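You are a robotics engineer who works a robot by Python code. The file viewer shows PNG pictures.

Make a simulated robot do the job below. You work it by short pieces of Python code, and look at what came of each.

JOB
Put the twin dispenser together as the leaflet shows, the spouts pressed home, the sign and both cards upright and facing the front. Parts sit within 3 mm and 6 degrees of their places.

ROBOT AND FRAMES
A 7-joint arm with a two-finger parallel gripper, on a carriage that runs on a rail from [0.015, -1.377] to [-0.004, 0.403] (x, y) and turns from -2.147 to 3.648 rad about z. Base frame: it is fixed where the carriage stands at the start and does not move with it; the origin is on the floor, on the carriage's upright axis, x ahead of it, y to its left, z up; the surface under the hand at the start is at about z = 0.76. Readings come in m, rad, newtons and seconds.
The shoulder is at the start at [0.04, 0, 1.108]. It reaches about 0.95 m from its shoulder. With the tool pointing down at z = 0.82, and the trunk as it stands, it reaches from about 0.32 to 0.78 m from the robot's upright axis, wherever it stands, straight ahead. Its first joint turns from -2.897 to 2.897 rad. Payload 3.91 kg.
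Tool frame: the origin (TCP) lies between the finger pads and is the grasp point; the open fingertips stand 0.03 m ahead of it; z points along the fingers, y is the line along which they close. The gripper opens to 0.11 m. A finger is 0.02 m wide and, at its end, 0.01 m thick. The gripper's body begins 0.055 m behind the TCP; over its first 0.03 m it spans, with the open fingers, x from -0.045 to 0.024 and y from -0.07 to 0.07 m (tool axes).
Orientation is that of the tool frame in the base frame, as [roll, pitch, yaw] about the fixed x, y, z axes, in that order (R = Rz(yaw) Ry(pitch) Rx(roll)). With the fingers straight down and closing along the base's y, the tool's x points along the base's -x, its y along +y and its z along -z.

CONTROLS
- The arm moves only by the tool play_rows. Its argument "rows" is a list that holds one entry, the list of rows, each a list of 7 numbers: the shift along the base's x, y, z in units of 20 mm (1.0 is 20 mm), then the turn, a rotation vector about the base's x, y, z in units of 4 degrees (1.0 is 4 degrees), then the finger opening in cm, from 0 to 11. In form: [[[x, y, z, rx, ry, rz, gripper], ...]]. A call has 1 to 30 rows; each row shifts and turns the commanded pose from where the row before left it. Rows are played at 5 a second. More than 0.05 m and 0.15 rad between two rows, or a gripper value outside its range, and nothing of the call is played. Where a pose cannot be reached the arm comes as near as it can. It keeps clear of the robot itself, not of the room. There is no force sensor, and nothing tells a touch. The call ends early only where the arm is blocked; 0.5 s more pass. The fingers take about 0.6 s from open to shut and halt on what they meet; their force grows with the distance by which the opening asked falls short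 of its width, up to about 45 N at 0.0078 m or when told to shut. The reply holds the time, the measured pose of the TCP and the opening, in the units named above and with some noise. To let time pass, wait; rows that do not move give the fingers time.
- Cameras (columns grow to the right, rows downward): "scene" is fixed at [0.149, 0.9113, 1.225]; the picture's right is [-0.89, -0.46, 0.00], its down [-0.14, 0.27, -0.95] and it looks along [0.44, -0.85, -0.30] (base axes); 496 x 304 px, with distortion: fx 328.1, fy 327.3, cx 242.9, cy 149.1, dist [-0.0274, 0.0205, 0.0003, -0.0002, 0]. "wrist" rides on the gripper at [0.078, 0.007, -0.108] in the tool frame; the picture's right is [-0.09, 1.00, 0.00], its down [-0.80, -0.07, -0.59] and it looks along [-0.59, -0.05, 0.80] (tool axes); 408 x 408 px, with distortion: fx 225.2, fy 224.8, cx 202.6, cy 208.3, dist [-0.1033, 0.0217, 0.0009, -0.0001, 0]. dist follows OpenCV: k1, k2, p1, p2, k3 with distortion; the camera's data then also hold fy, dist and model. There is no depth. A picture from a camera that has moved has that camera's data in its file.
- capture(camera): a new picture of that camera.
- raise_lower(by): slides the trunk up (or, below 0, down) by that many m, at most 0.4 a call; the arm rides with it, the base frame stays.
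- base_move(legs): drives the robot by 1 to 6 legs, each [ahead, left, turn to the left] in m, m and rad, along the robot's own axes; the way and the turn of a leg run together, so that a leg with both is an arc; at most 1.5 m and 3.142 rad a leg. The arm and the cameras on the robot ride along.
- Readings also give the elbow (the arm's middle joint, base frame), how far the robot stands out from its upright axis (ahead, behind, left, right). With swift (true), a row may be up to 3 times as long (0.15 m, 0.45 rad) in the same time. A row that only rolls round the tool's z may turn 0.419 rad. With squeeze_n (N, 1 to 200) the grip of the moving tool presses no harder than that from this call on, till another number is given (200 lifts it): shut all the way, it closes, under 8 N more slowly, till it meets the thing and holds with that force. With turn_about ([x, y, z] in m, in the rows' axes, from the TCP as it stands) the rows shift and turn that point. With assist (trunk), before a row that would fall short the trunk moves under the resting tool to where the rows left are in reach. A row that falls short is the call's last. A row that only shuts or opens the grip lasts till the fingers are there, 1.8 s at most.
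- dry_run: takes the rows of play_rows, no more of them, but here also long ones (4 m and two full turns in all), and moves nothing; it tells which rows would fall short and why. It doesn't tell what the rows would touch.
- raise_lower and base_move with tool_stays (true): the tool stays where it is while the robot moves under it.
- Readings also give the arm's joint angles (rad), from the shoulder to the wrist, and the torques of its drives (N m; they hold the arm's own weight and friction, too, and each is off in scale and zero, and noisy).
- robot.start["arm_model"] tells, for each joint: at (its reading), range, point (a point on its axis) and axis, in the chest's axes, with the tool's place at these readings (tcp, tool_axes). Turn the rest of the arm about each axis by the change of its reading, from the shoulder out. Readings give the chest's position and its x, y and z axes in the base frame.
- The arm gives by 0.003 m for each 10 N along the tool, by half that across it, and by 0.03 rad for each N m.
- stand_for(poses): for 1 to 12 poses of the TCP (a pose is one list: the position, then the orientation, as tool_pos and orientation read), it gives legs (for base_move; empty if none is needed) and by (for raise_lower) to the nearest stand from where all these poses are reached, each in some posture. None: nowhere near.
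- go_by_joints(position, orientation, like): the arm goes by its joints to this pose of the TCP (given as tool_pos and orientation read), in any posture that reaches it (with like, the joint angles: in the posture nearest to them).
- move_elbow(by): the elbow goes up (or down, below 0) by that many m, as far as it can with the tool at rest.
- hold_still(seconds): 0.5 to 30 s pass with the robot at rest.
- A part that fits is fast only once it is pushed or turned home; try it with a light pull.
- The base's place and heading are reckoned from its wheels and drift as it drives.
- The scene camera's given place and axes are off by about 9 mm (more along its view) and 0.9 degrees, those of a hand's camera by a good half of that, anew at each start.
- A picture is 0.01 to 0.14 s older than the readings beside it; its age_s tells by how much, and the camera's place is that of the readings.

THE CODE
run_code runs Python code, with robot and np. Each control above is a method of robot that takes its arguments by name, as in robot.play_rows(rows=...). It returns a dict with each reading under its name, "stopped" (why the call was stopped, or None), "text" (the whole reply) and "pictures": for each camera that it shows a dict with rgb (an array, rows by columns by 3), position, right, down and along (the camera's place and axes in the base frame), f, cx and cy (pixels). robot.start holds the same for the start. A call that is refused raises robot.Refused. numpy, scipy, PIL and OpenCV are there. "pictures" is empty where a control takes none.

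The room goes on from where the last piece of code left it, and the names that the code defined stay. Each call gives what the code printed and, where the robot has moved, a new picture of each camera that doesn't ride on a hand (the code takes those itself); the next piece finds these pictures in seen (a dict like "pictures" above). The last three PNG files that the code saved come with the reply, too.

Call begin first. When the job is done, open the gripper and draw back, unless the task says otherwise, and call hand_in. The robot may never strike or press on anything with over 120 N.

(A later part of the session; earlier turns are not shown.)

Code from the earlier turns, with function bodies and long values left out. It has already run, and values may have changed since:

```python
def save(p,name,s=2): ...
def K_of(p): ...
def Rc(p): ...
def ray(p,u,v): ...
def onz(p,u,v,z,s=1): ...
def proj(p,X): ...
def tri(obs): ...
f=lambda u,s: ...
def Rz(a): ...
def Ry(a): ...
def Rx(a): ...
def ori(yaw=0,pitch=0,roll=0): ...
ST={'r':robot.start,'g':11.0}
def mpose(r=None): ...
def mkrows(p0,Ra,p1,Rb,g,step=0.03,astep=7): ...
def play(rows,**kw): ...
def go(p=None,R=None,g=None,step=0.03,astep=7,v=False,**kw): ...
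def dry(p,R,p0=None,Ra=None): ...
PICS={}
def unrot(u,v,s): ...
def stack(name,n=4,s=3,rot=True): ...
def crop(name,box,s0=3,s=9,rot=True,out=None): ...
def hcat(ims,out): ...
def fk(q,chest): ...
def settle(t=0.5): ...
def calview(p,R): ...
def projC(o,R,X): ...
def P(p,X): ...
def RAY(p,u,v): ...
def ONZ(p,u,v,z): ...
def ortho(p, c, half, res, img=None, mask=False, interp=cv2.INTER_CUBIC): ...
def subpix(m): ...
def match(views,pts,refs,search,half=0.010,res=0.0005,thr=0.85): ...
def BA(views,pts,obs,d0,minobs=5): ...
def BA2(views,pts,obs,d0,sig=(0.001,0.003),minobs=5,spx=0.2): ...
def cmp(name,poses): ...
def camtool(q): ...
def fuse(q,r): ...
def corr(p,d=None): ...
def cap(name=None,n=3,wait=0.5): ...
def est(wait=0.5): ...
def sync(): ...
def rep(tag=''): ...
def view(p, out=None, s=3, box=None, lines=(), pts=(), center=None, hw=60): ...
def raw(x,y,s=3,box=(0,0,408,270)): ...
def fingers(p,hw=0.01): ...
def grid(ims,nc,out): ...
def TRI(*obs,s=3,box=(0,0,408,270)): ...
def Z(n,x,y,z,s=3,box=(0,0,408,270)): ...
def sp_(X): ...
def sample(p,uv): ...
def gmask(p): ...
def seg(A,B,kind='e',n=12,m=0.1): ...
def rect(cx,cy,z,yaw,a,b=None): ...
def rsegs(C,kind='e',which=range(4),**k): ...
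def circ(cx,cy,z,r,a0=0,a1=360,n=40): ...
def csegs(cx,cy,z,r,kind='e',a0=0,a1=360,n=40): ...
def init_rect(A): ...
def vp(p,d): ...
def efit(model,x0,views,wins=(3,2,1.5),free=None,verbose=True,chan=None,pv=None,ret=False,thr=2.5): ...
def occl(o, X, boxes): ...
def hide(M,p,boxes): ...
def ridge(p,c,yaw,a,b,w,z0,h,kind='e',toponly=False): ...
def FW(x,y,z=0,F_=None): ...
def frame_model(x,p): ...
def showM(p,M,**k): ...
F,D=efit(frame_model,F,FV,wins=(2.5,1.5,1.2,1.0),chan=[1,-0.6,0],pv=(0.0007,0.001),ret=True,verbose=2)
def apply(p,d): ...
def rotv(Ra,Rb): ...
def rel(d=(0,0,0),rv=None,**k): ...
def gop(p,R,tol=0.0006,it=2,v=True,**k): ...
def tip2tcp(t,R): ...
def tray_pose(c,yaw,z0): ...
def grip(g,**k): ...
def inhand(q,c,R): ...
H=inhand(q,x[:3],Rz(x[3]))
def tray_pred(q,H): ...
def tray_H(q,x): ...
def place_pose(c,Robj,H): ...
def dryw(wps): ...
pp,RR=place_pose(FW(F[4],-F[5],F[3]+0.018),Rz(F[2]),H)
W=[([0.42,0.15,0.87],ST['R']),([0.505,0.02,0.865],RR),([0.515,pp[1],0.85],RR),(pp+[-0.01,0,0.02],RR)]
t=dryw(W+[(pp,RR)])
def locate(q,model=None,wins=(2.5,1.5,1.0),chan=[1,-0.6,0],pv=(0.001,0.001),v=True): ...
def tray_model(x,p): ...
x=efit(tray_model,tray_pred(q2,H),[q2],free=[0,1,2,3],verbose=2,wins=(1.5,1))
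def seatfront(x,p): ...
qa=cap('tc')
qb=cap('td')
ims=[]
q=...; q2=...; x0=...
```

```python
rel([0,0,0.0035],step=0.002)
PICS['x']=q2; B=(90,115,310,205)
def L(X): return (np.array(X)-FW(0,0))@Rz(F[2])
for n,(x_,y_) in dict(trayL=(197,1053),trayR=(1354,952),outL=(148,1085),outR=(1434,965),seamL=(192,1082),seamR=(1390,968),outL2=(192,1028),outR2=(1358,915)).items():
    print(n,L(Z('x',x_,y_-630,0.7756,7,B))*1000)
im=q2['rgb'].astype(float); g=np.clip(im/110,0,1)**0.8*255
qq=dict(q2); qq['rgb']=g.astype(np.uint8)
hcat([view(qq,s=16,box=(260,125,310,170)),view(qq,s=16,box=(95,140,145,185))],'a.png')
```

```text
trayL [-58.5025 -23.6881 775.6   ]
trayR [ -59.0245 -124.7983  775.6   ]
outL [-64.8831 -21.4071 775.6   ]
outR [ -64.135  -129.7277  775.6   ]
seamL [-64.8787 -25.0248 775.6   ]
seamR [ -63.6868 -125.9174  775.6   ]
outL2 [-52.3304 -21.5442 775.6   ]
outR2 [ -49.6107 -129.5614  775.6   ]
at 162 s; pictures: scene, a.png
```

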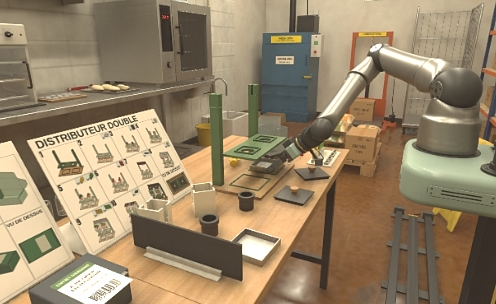

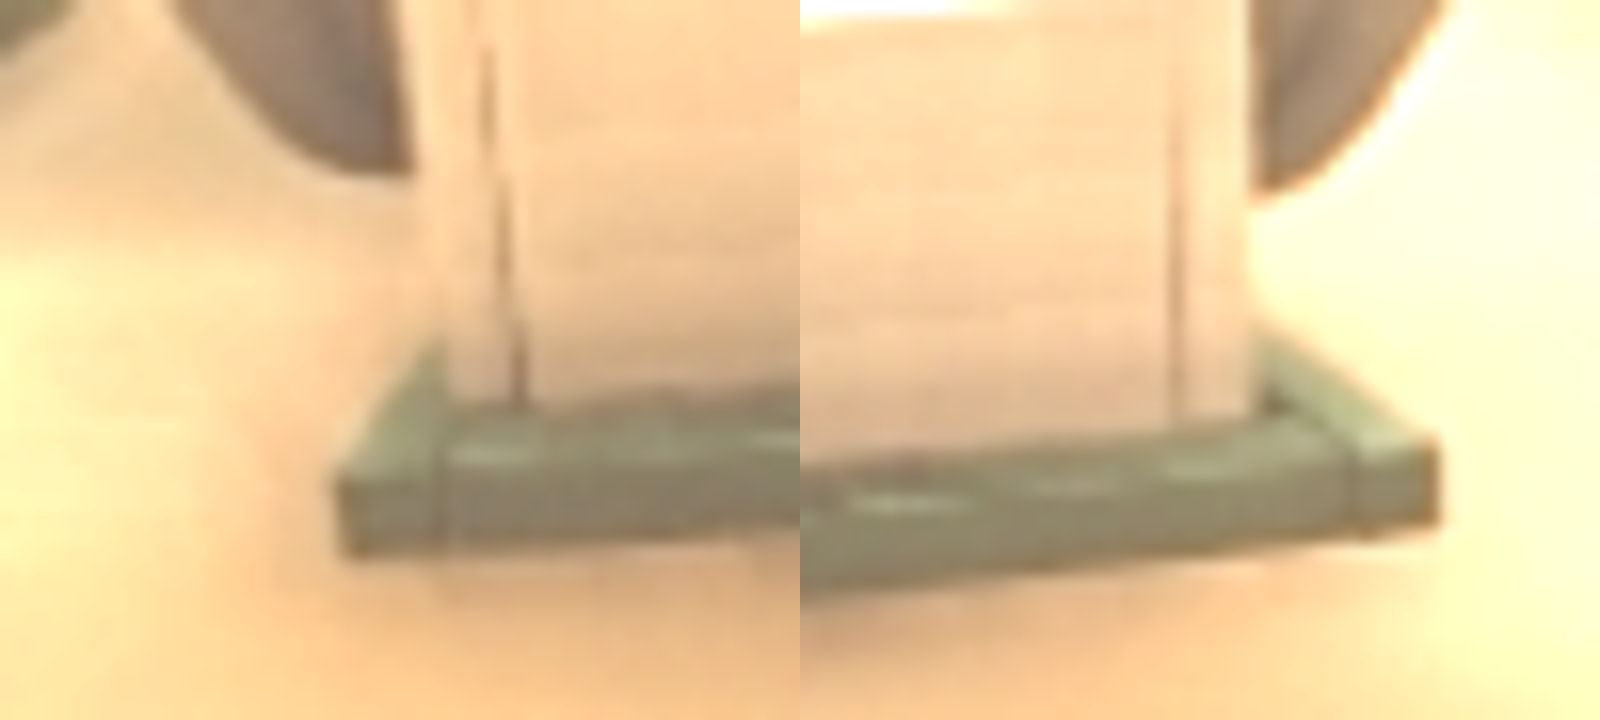

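```python
def gain(q,top=130,gam=0.85):
    qq=dict(q); qq['rgb']=(np.clip(q['rgb']/top,0,1)**gam*255).astype(np.uint8); qq.pop('f32',None); return qq
rel([0,0,0.001]); rel([0,-0.0013,0]); qa=cap(); print(qa['tp'],qa['tq'])
rel([0,0,-0.004],step=0.002); qb=cap(); print(qb['tp'],ST['p'],qb['tq'])
grid([view(gain(q),s=7,box=(90,115,310,205)) for q in(qa,qb)],1,'a.png')
```

```text
[ 0.552  -0.168   0.8101] [  1.3  -18.29   7.13  -1.1   -0.63   0.31  -0.04]
[ 0.5519 -0.1675  0.807 ] [ 0.5528 -0.1682  0.8061] [  1.67 -18.21   5.78  -1.03  -0.04   0.03   0.1 ]
at 165 s; pictures: scene, a.png
```

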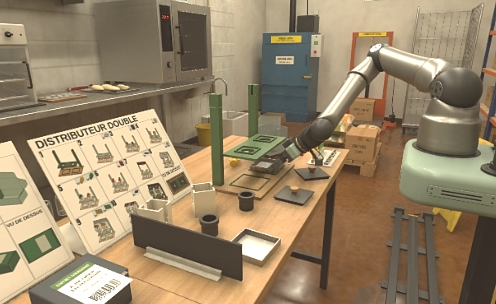

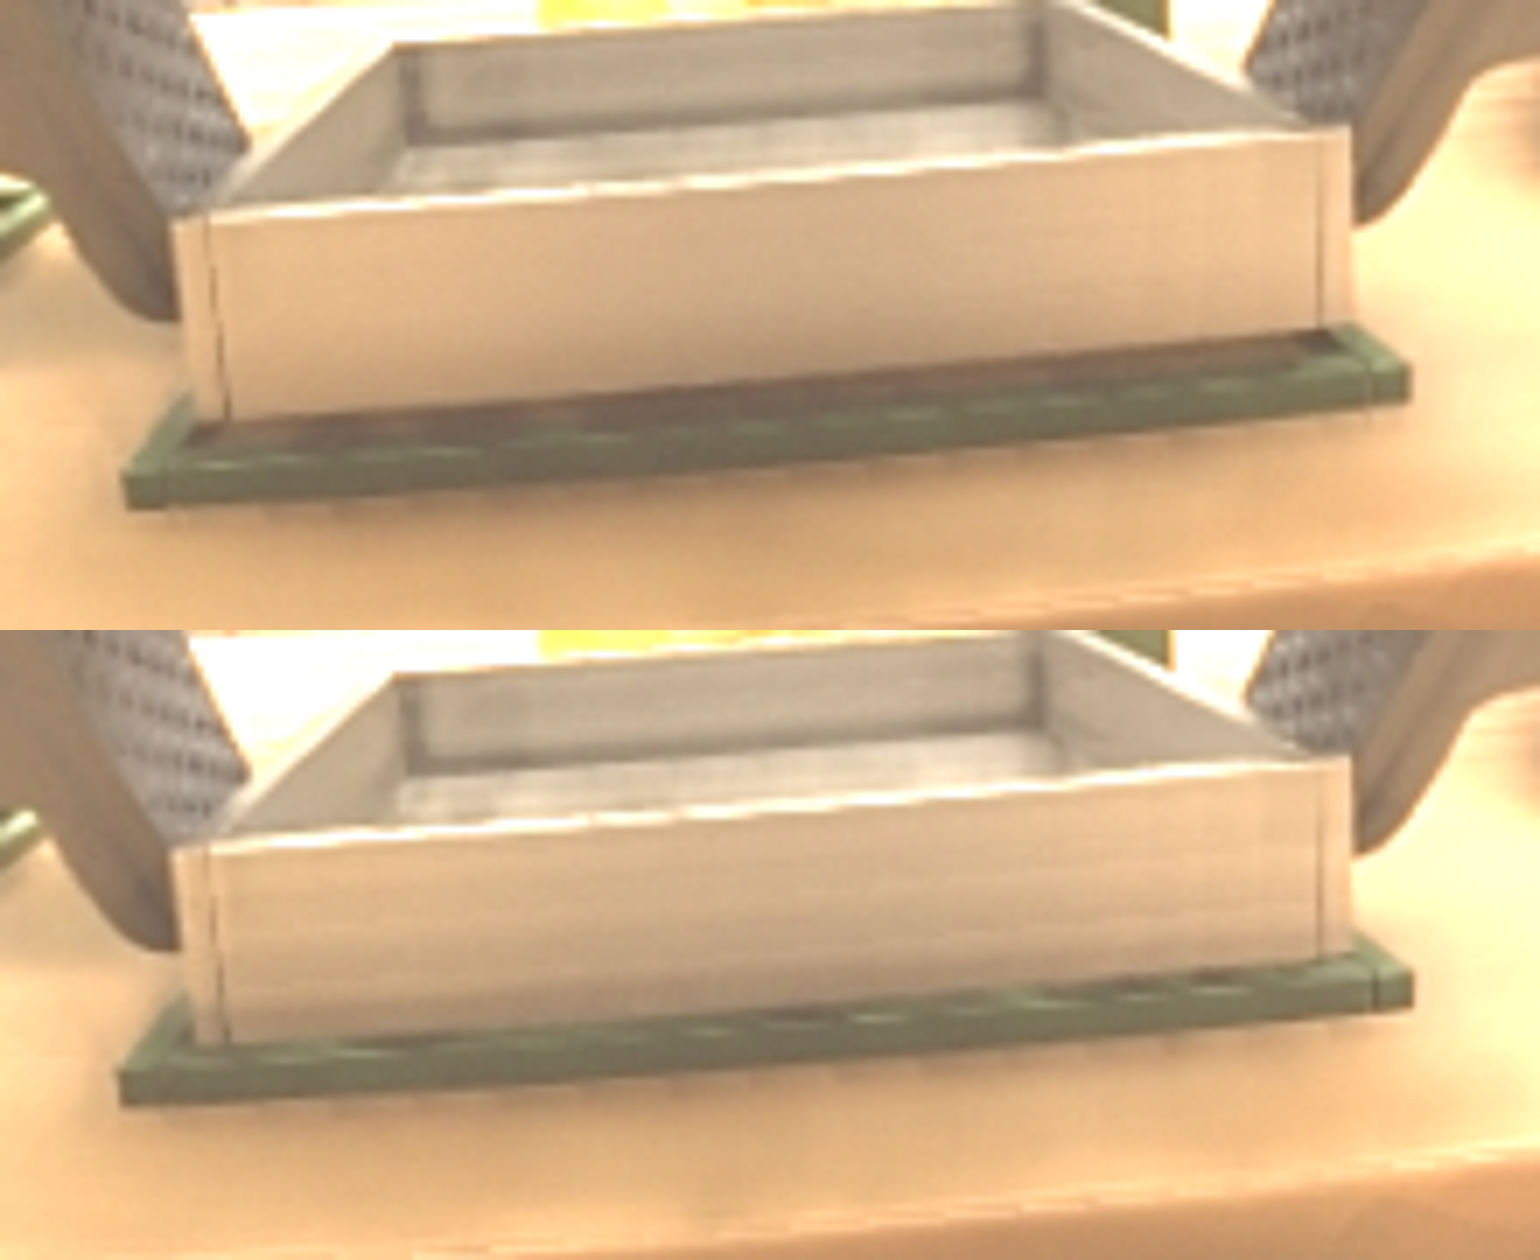

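```python
ims=[]
for d in([0,0.0007,-0.0005],[0,0.0005,-0.001],[0,0,-0.001]):
    rel(d); qb=cap(); print(qb['tp'],ST['p'],qb['tq']); ims.append(view(gain(qb),s=7,box=(90,125,310,195)))
grid(ims,1,'a.png')
```

```text
[ 0.552  -0.1672  0.8068] [ 0.5528 -0.1675  0.8056] [  0.68 -16.51   5.43   0.03   0.13  -0.34   0.17]
[ 0.5524 -0.1666  0.8066] [ 0.5528 -0.167   0.8046] [  0.73 -15.82   4.86  -0.01   0.38  -0.53   0.21]
[ 0.5515 -0.1661  0.8059] [ 0.5528 -0.167   0.8036] [  1.37 -14.59   3.75  -0.01   0.51  -0.54   0.31]
at 167 s; pictures: scene, a.png
```

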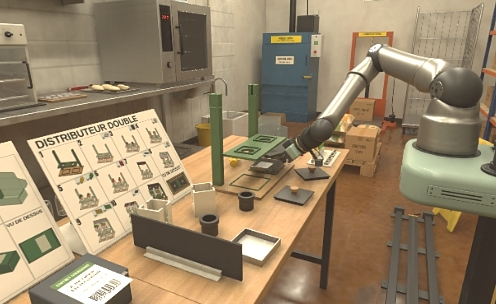

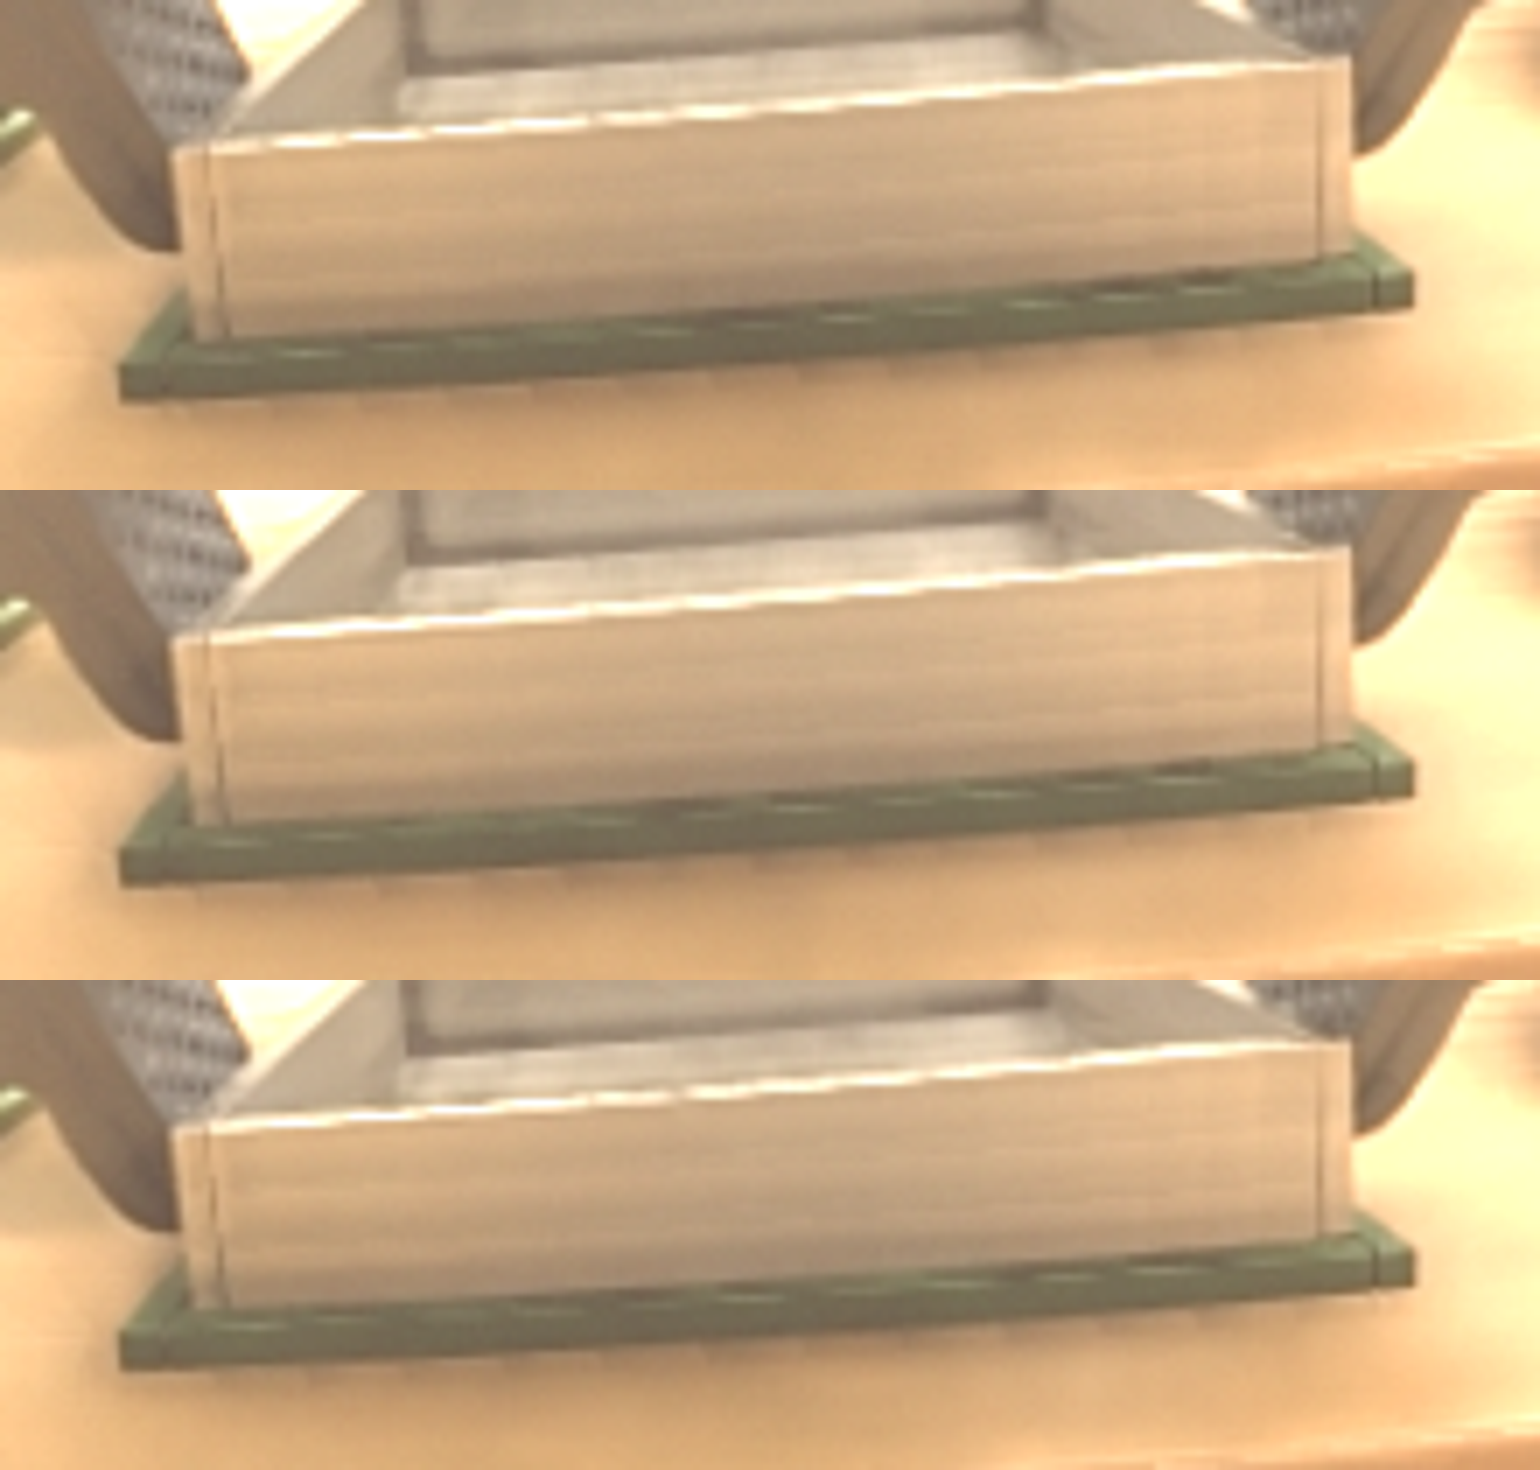

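```python
ims=[]
for d in([0,0.0005,0.002],[0,0.001,0],[0,0,-0.002]):
    rel(d); qb=cap(); print(qb['tp'],ST['p'],qb['tq']); ims.append(view(gain(qb),s=7,box=(90,125,310,195)))
grid(ims,1,'a.png')
```

```text
[ 0.552  -0.1667  0.8065] [ 0.5528 -0.1665  0.8056] [  0.96 -16.44   6.    -0.23  -0.09  -0.3    0.11]
[ 0.5521 -0.1663  0.8051] [ 0.5528 -0.1655  0.8056] [ -0.67 -17.24   7.98   0.05  -0.71  -0.47   0.01]
[ 0.5526 -0.1664  0.8047] [ 0.5528 -0.1655  0.8036] [ -1.08 -16.74   6.82   0.65  -0.44  -0.76  -0.05]
at 170 s; pictures: scene, a.png
```

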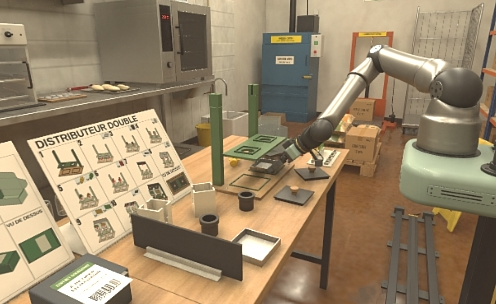

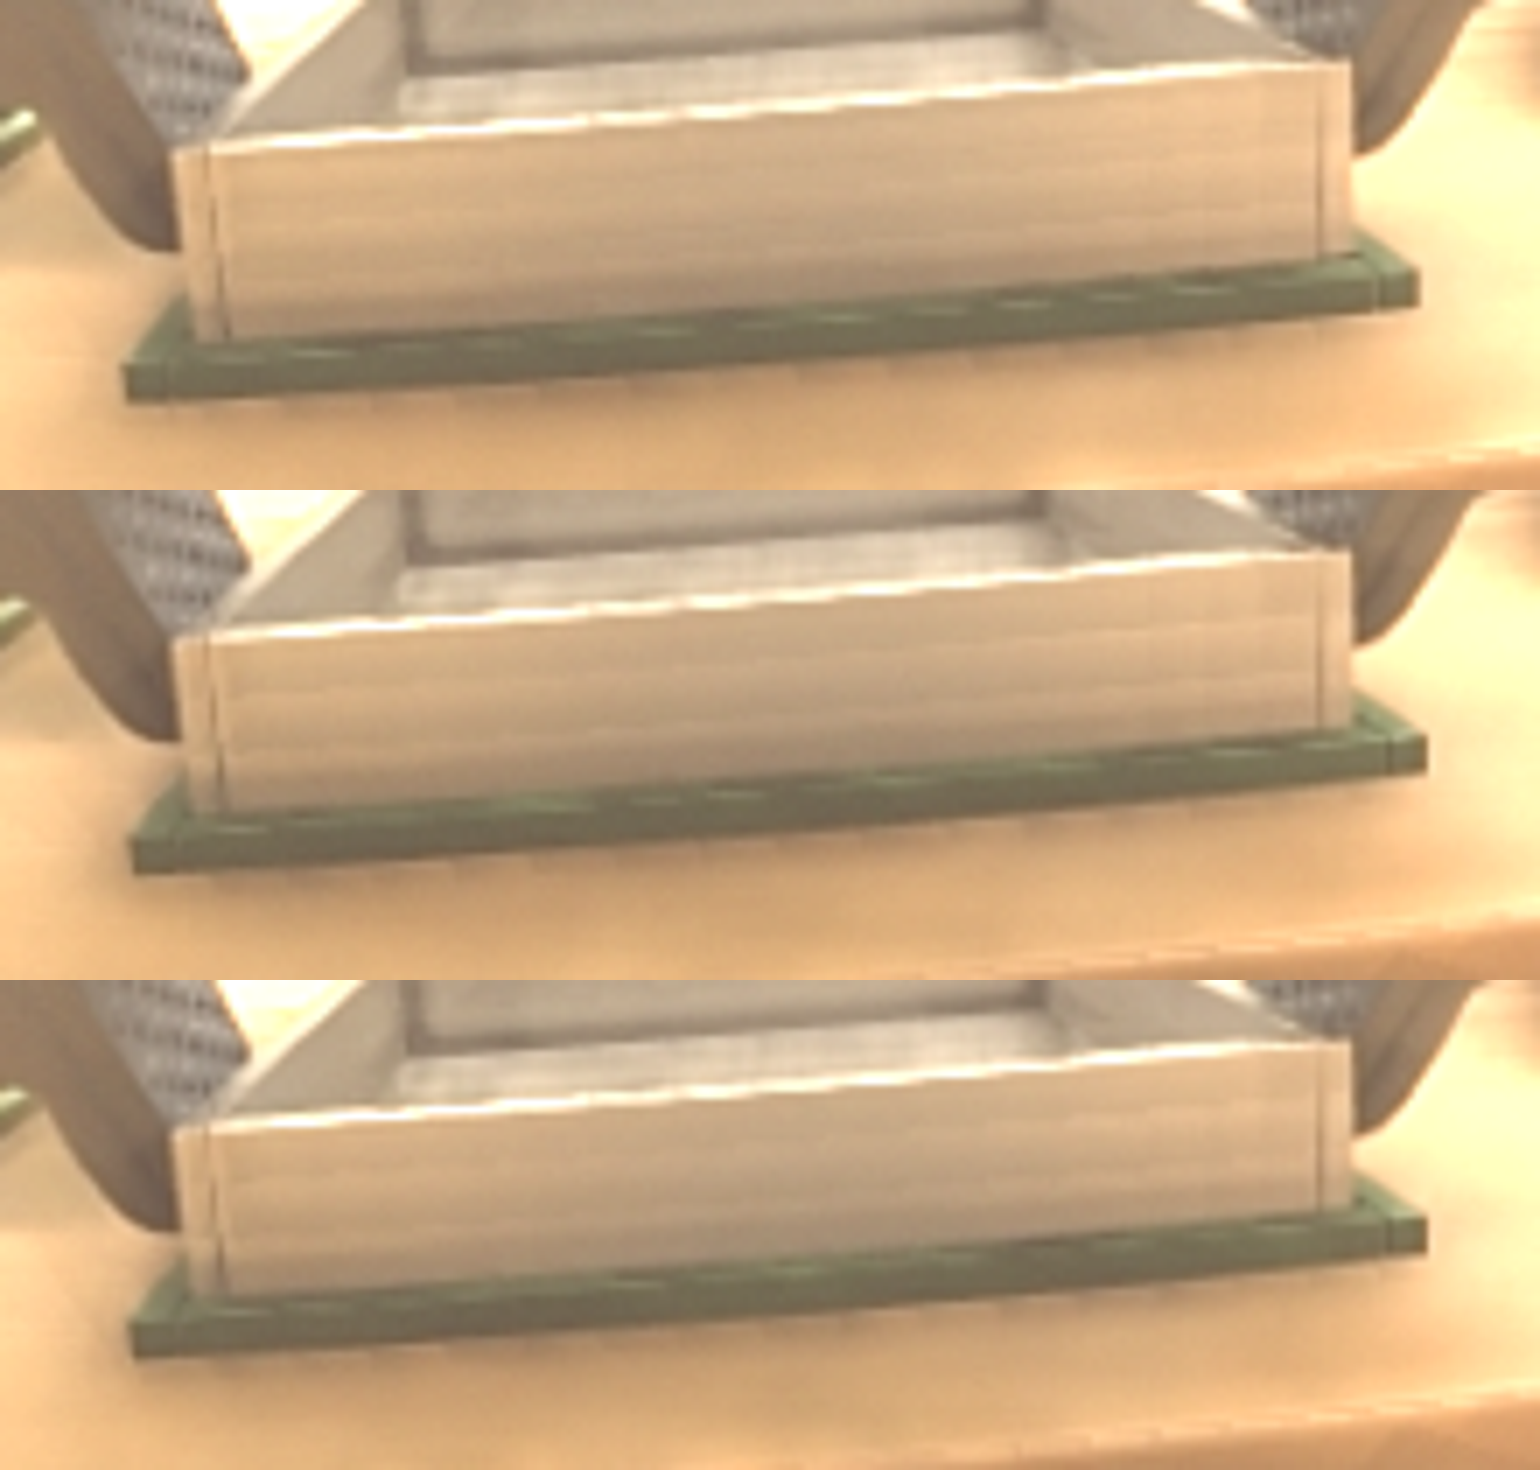

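```python
PICS['trayref']=qb
rel([0,-0.0007,0.001]); print(grip(11))
rel([-0.015,0,0.025],step=0.01); rel([-0.02,0,0.02]); q=cap('te')
x0=[*FW(F[4],-F[5],F[3]+0.018),F[2],0.018,0,0]; EXTRA=[(np.array(x0[:3])-[0,0,0.009],x0[3],[0.052,0.052,0.010])]
q2=locate(q); print(np.array(x0)); x=efit(lambda x,p:rsegs(rect(0,0,0,0,0.0975)@(Rz(x[3])@Ry(x[5])@Rx(x[6])).T+x[:3],'r'),x0,[q2],free=[0,1,2,3,5,6],verbose=2)
showM(q2,tray_model(x0,q2),out='a.png')
```

```text
0.1102
locate d [-0.89 -0.25 -0.73  0.11 -0.18 -0.04]
[ 0.6028 -0.1662  0.7904  0.7864  0.018   0.      0.    ]
fit [ 0.6022 -0.1669  0.7898 -0.0986  0.018  -0.0729 -0.2677] n 45 med px 0.08 sd*1e3 [  0.48   0.16   0.17 232.03 130.26 244.36]
at 174 s; pictures: scene, a.png
```

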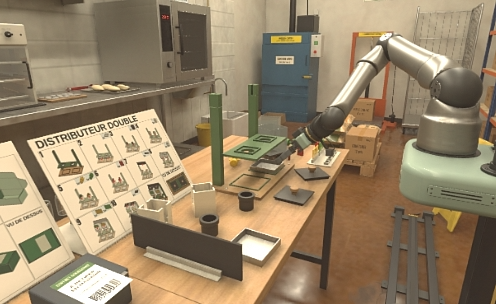

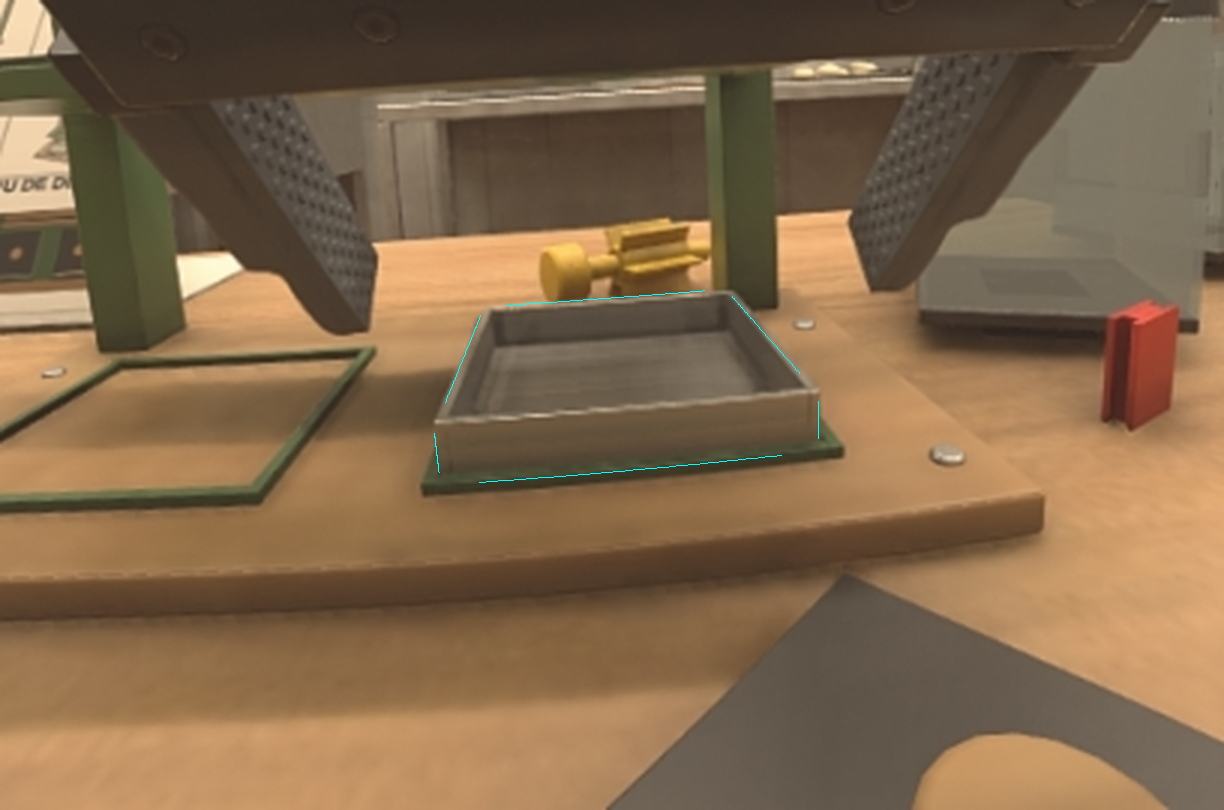

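```python
EXTRA=[]
pB,RB=tray_pose((0.4325,0.3172),-3.2,0.760)
W=[([0.505,0.02,0.87],RR),([0.42,0.15,0.87],ori(3,47)),(pB+[0,-0.03,0.08],RB),(pB+[0,0,0.03],RB)]
t=dryw(W+[(pB,RB)]); print(t)
def tray_model0(x,p):
    cx,cy,z,yaw,h,ry,rx=x; R=Rz(yaw)@Ry(ry)@Rx(rx); T=lambda C:C@R.T+[cx,cy,z]
    C=T(rect(0,0,-h,0,0.1)); return rsegs(T(rect(0,0,0,0,0.0975)),'r')+[seg(C[2],C[3],'c')]
if t.startswith('every'):
    for p_,R_ in W: go(p_,R_,step=0.025)
    q=cap('ta'); x=efit(tray_model0,[0.4325,0.3172,0.778,-3.2,0.018,0,0],[q],free=[0,1,2,3],chan=[0.6,0,0.4])
    tp,tR=tray_pose(x[:2],x[3],x[2]-x[4]); print(tp-q['tp'])
    rel(tp-q['tp'],rotv(tR,q['tR']),step=0.01); q=cap('ta2')
    x=efit(tray_model0,x,['ta2'],free=[0,1,2,3],chan=[0.6,0,0.4]); tp,tR=tray_pose(x[:2],x[3],x[2]-x[4]); print(tp-q['tp'],np.degrees(rotv(tR,q['tR'])))
    showM(q,tray_model0(x,q),out='a.png')
```

```text
every row is in reach
fit [ 0.4336  0.3162  0.777  -3.206   0.018   0.      0.    ] n 57 med px 0.07 
[ 0.0016 -0.0026 -0.0302]
fit [ 0.4328  0.316   0.7772 -3.2254  0.018   0.      0.    ] n 59 med px 0.15 
[ 0.0004  0.0012 -0.0003] [-0.1371 -0.0885  0.2542]
at 182 s; pictures: scene, a.png
```

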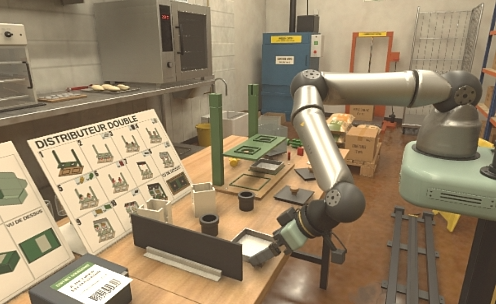

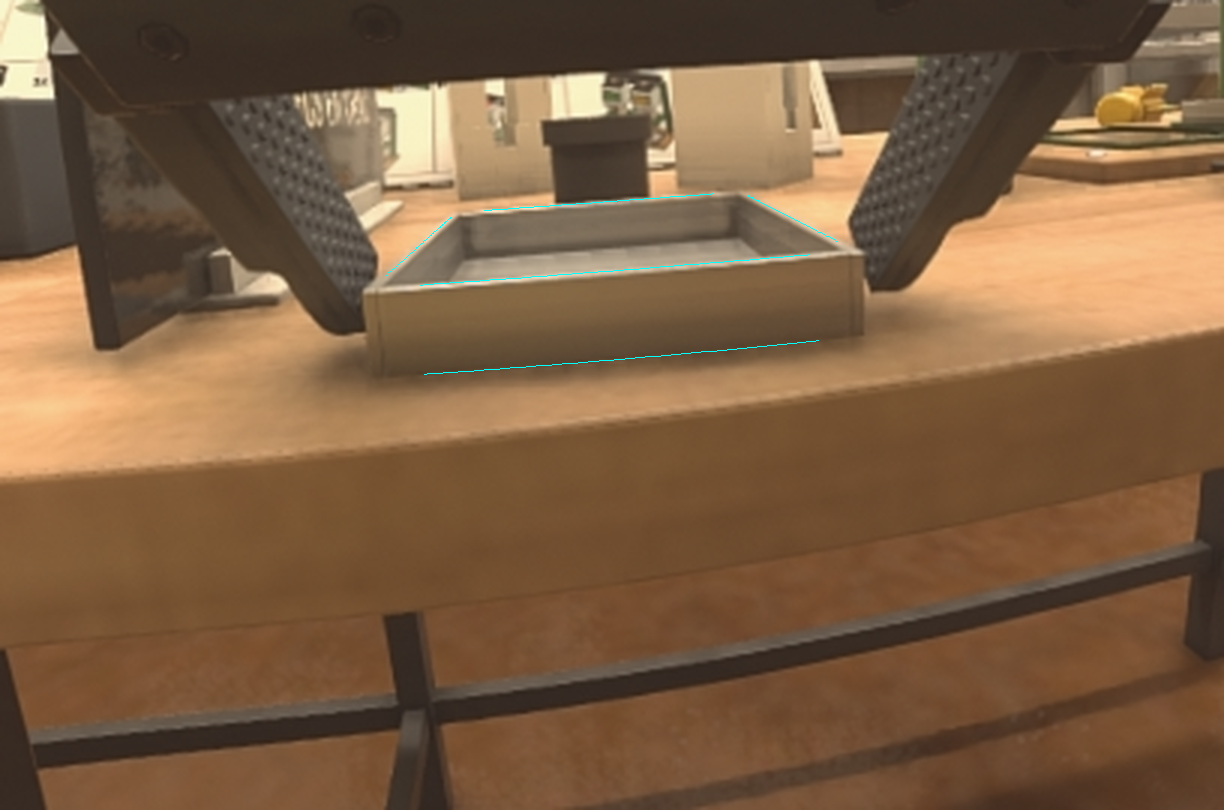

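```python
FC=np.array([0,0.0008,0])
print(grip(9.0,squeeze_n=40))
q=cap('ta3'); x=efit(tray_model0,x,['ta3'],free=[0,1,2,3],chan=[0.6,0,0.4])
H=inhand(q,x[:3],Rz(x[3])); print(H)
H[0][1]=0.0009; H=(H[0],ori(0,47).T)
rel([0,0,0.07],step=0.015)
pp,RR=place_pose(FW(F[4],F[5],F[3]+0.018),Rz(F[2]),H)
W=[([0.42,0.15,0.87],ori(3,47)),([0.505,0.02,0.865],RR),([0.515,pp[1],0.85],RR),(pp+[-0.01,0,0.02],RR)]
t=dryw(W+[(pp,RR)]); print(t)
if t.startswith('every'):
    for p_,R_ in W: go(p_,R_,step=0.02)
    gop(pp+[0,0,0.006],RR)
    q=cap('tb'); x0=tray_pred(q,H); EXTRA=[(np.array(x0[:3])-[0,0,0.009],x0[3],[0.052,0.052,0.010]),(FW(F[4],-F[5],F[3]+0.009),F[2],[0.052,0.052,0.01])]
    q2=locate(q); print(np.array(tray_pred(q2,H)),FW(F[4],F[5],F[3]+0.018))
    grid([view(gain(q),s=7,box=(90,115,310,205)),view(gain(qa),s=7,box=(90,115,310,205))],1,'a.png')
```

```text
0.0991
fit [ 0.4325  0.3143  0.7774 -3.1596  0.018   0.      0.    ] n 52 med px 0.14 
(array([-0.0251,  0.0003,  0.0478]), array([[-0.6829,  0.0054, -0.7305],
       [ 0.0061,  1.    ,  0.0017],
       [ 0.7305, -0.0032, -0.6829]]))
every row is in reach
gop [ 0.5482 -0.0173  0.8105] err mm [-0.5  0.4 -0.2] deg [ 0.02 -0.02  0.21] its 2 grip 0.0991
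locate d [ 0.11 -0.07  0.2   0.07 -0.04 -0.06]
[ 0.6004 -0.0155  0.7964  0.9962  0.018  -0.0228  0.0292] [ 0.6008 -0.0161  0.7904]
at 195 s; pictures: scene, a.png
```

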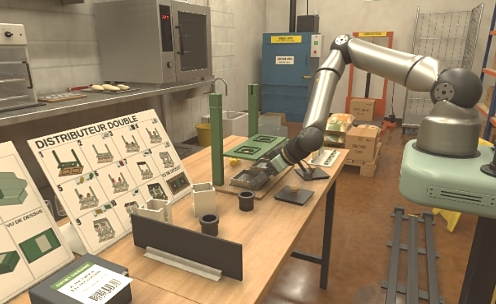

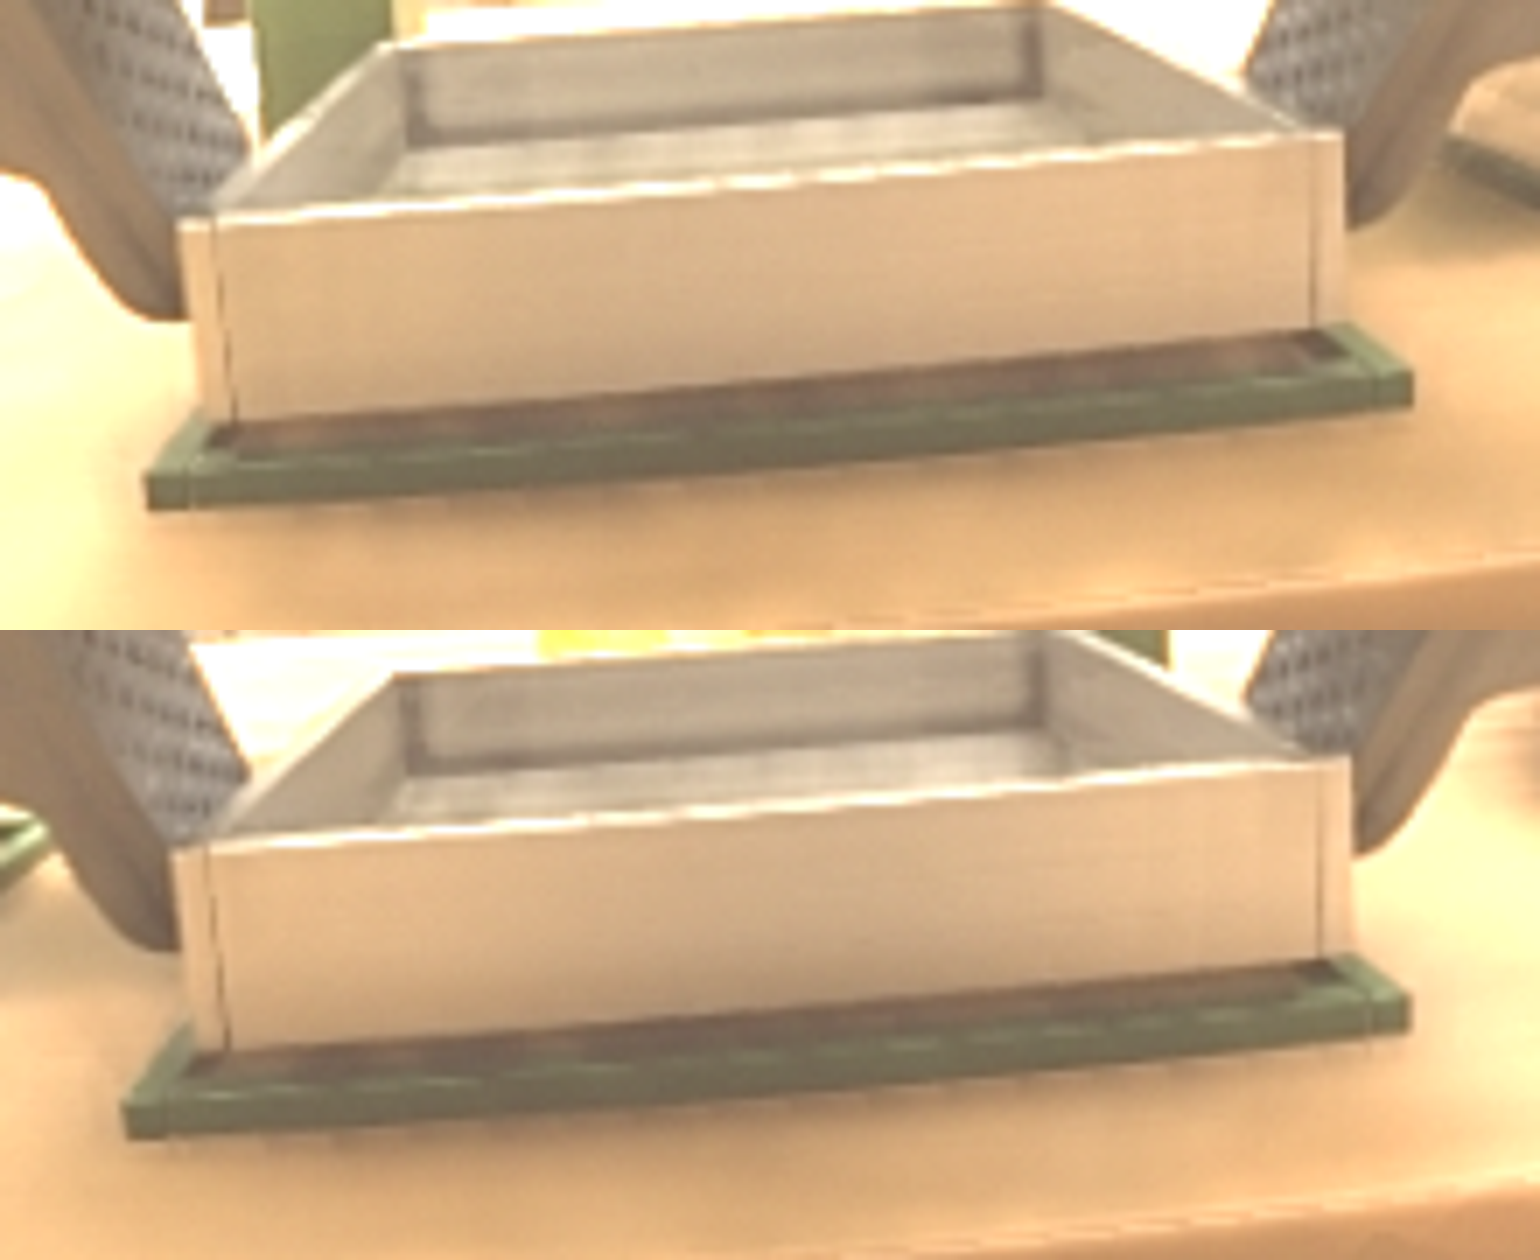

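```python
ims=[]
for d in([0.0002,-0.0004,-0.002],[0,0,-0.002],[0,0,-0.0015]):
    rel(d); qb=cap(); print(qb['tp'],ST['p'],qb['tq']); ims.append(view(gain(qb),s=7,box=(90,125,310,195)))
grid(ims,1,'a.png'); print(pp)
```

```text
[ 0.5485 -0.0187  0.8086] [ 0.5504 -0.0192  0.8083] [  1.49 -19.56   6.12  -1.64  -0.57   0.65  -0.08]
[ 0.5485 -0.0185  0.8083] [ 0.5504 -0.0192  0.8063] [  1.21 -18.17   5.    -1.27  -0.1    0.28  -0.1 ]
[ 0.5485 -0.0191  0.8078] [ 0.5504 -0.0192  0.8048] [  0.52 -15.27   4.15   0.12   0.26  -0.63  -0.15]
[ 0.5487 -0.0177  0.8047]
at 198 s; pictures: scene, a.png
```

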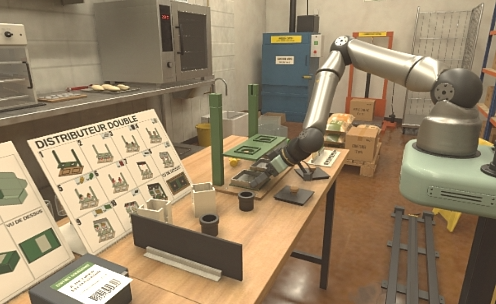

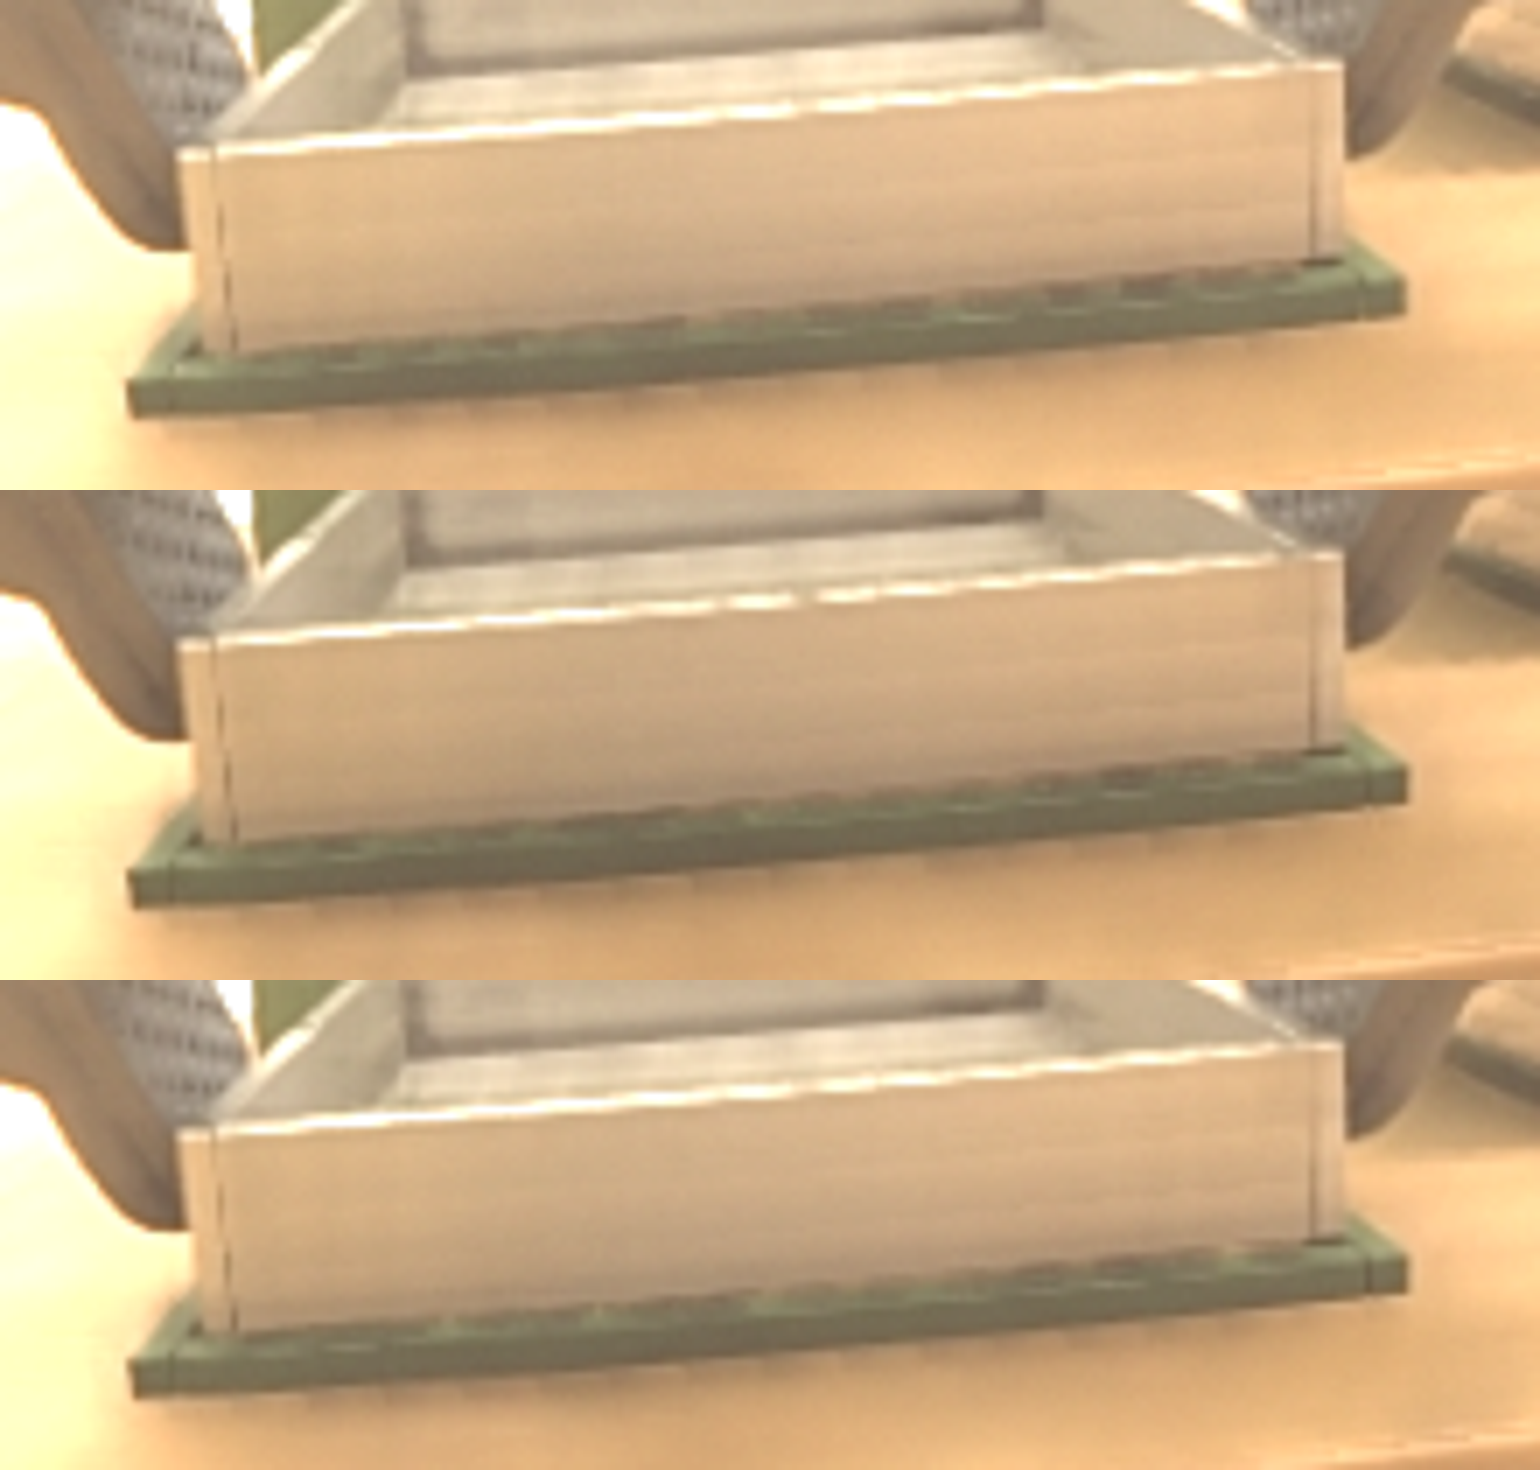

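```python
ims=[]
for d in([0,0,0.0022],[0,0.0008,0],[0,0.0007,0]):
    rel(d); qb=cap(); print(qb['tp'],ST['p'],qb['tq']); ims.append(view(gain(qb),s=7,box=(90,125,310,195)))
grid(ims,1,'a.png')
```

```text
[ 0.5487 -0.0181  0.8081] [ 0.5504 -0.0192  0.807 ] [  1.38 -17.55   5.06  -1.41  -0.2    0.21  -0.15]
[ 0.549  -0.017   0.8078] [ 0.5504 -0.0184  0.807 ] [  1.26 -17.84   5.28  -1.29  -0.25   0.25  -0.13]
[ 0.5491 -0.0168  0.8081] [ 0.5504 -0.0177  0.807 ] [  0.98 -18.07   5.06  -0.9   -0.25   0.19  -0.2 ]
at 201 s; pictures: scene, a.png
```

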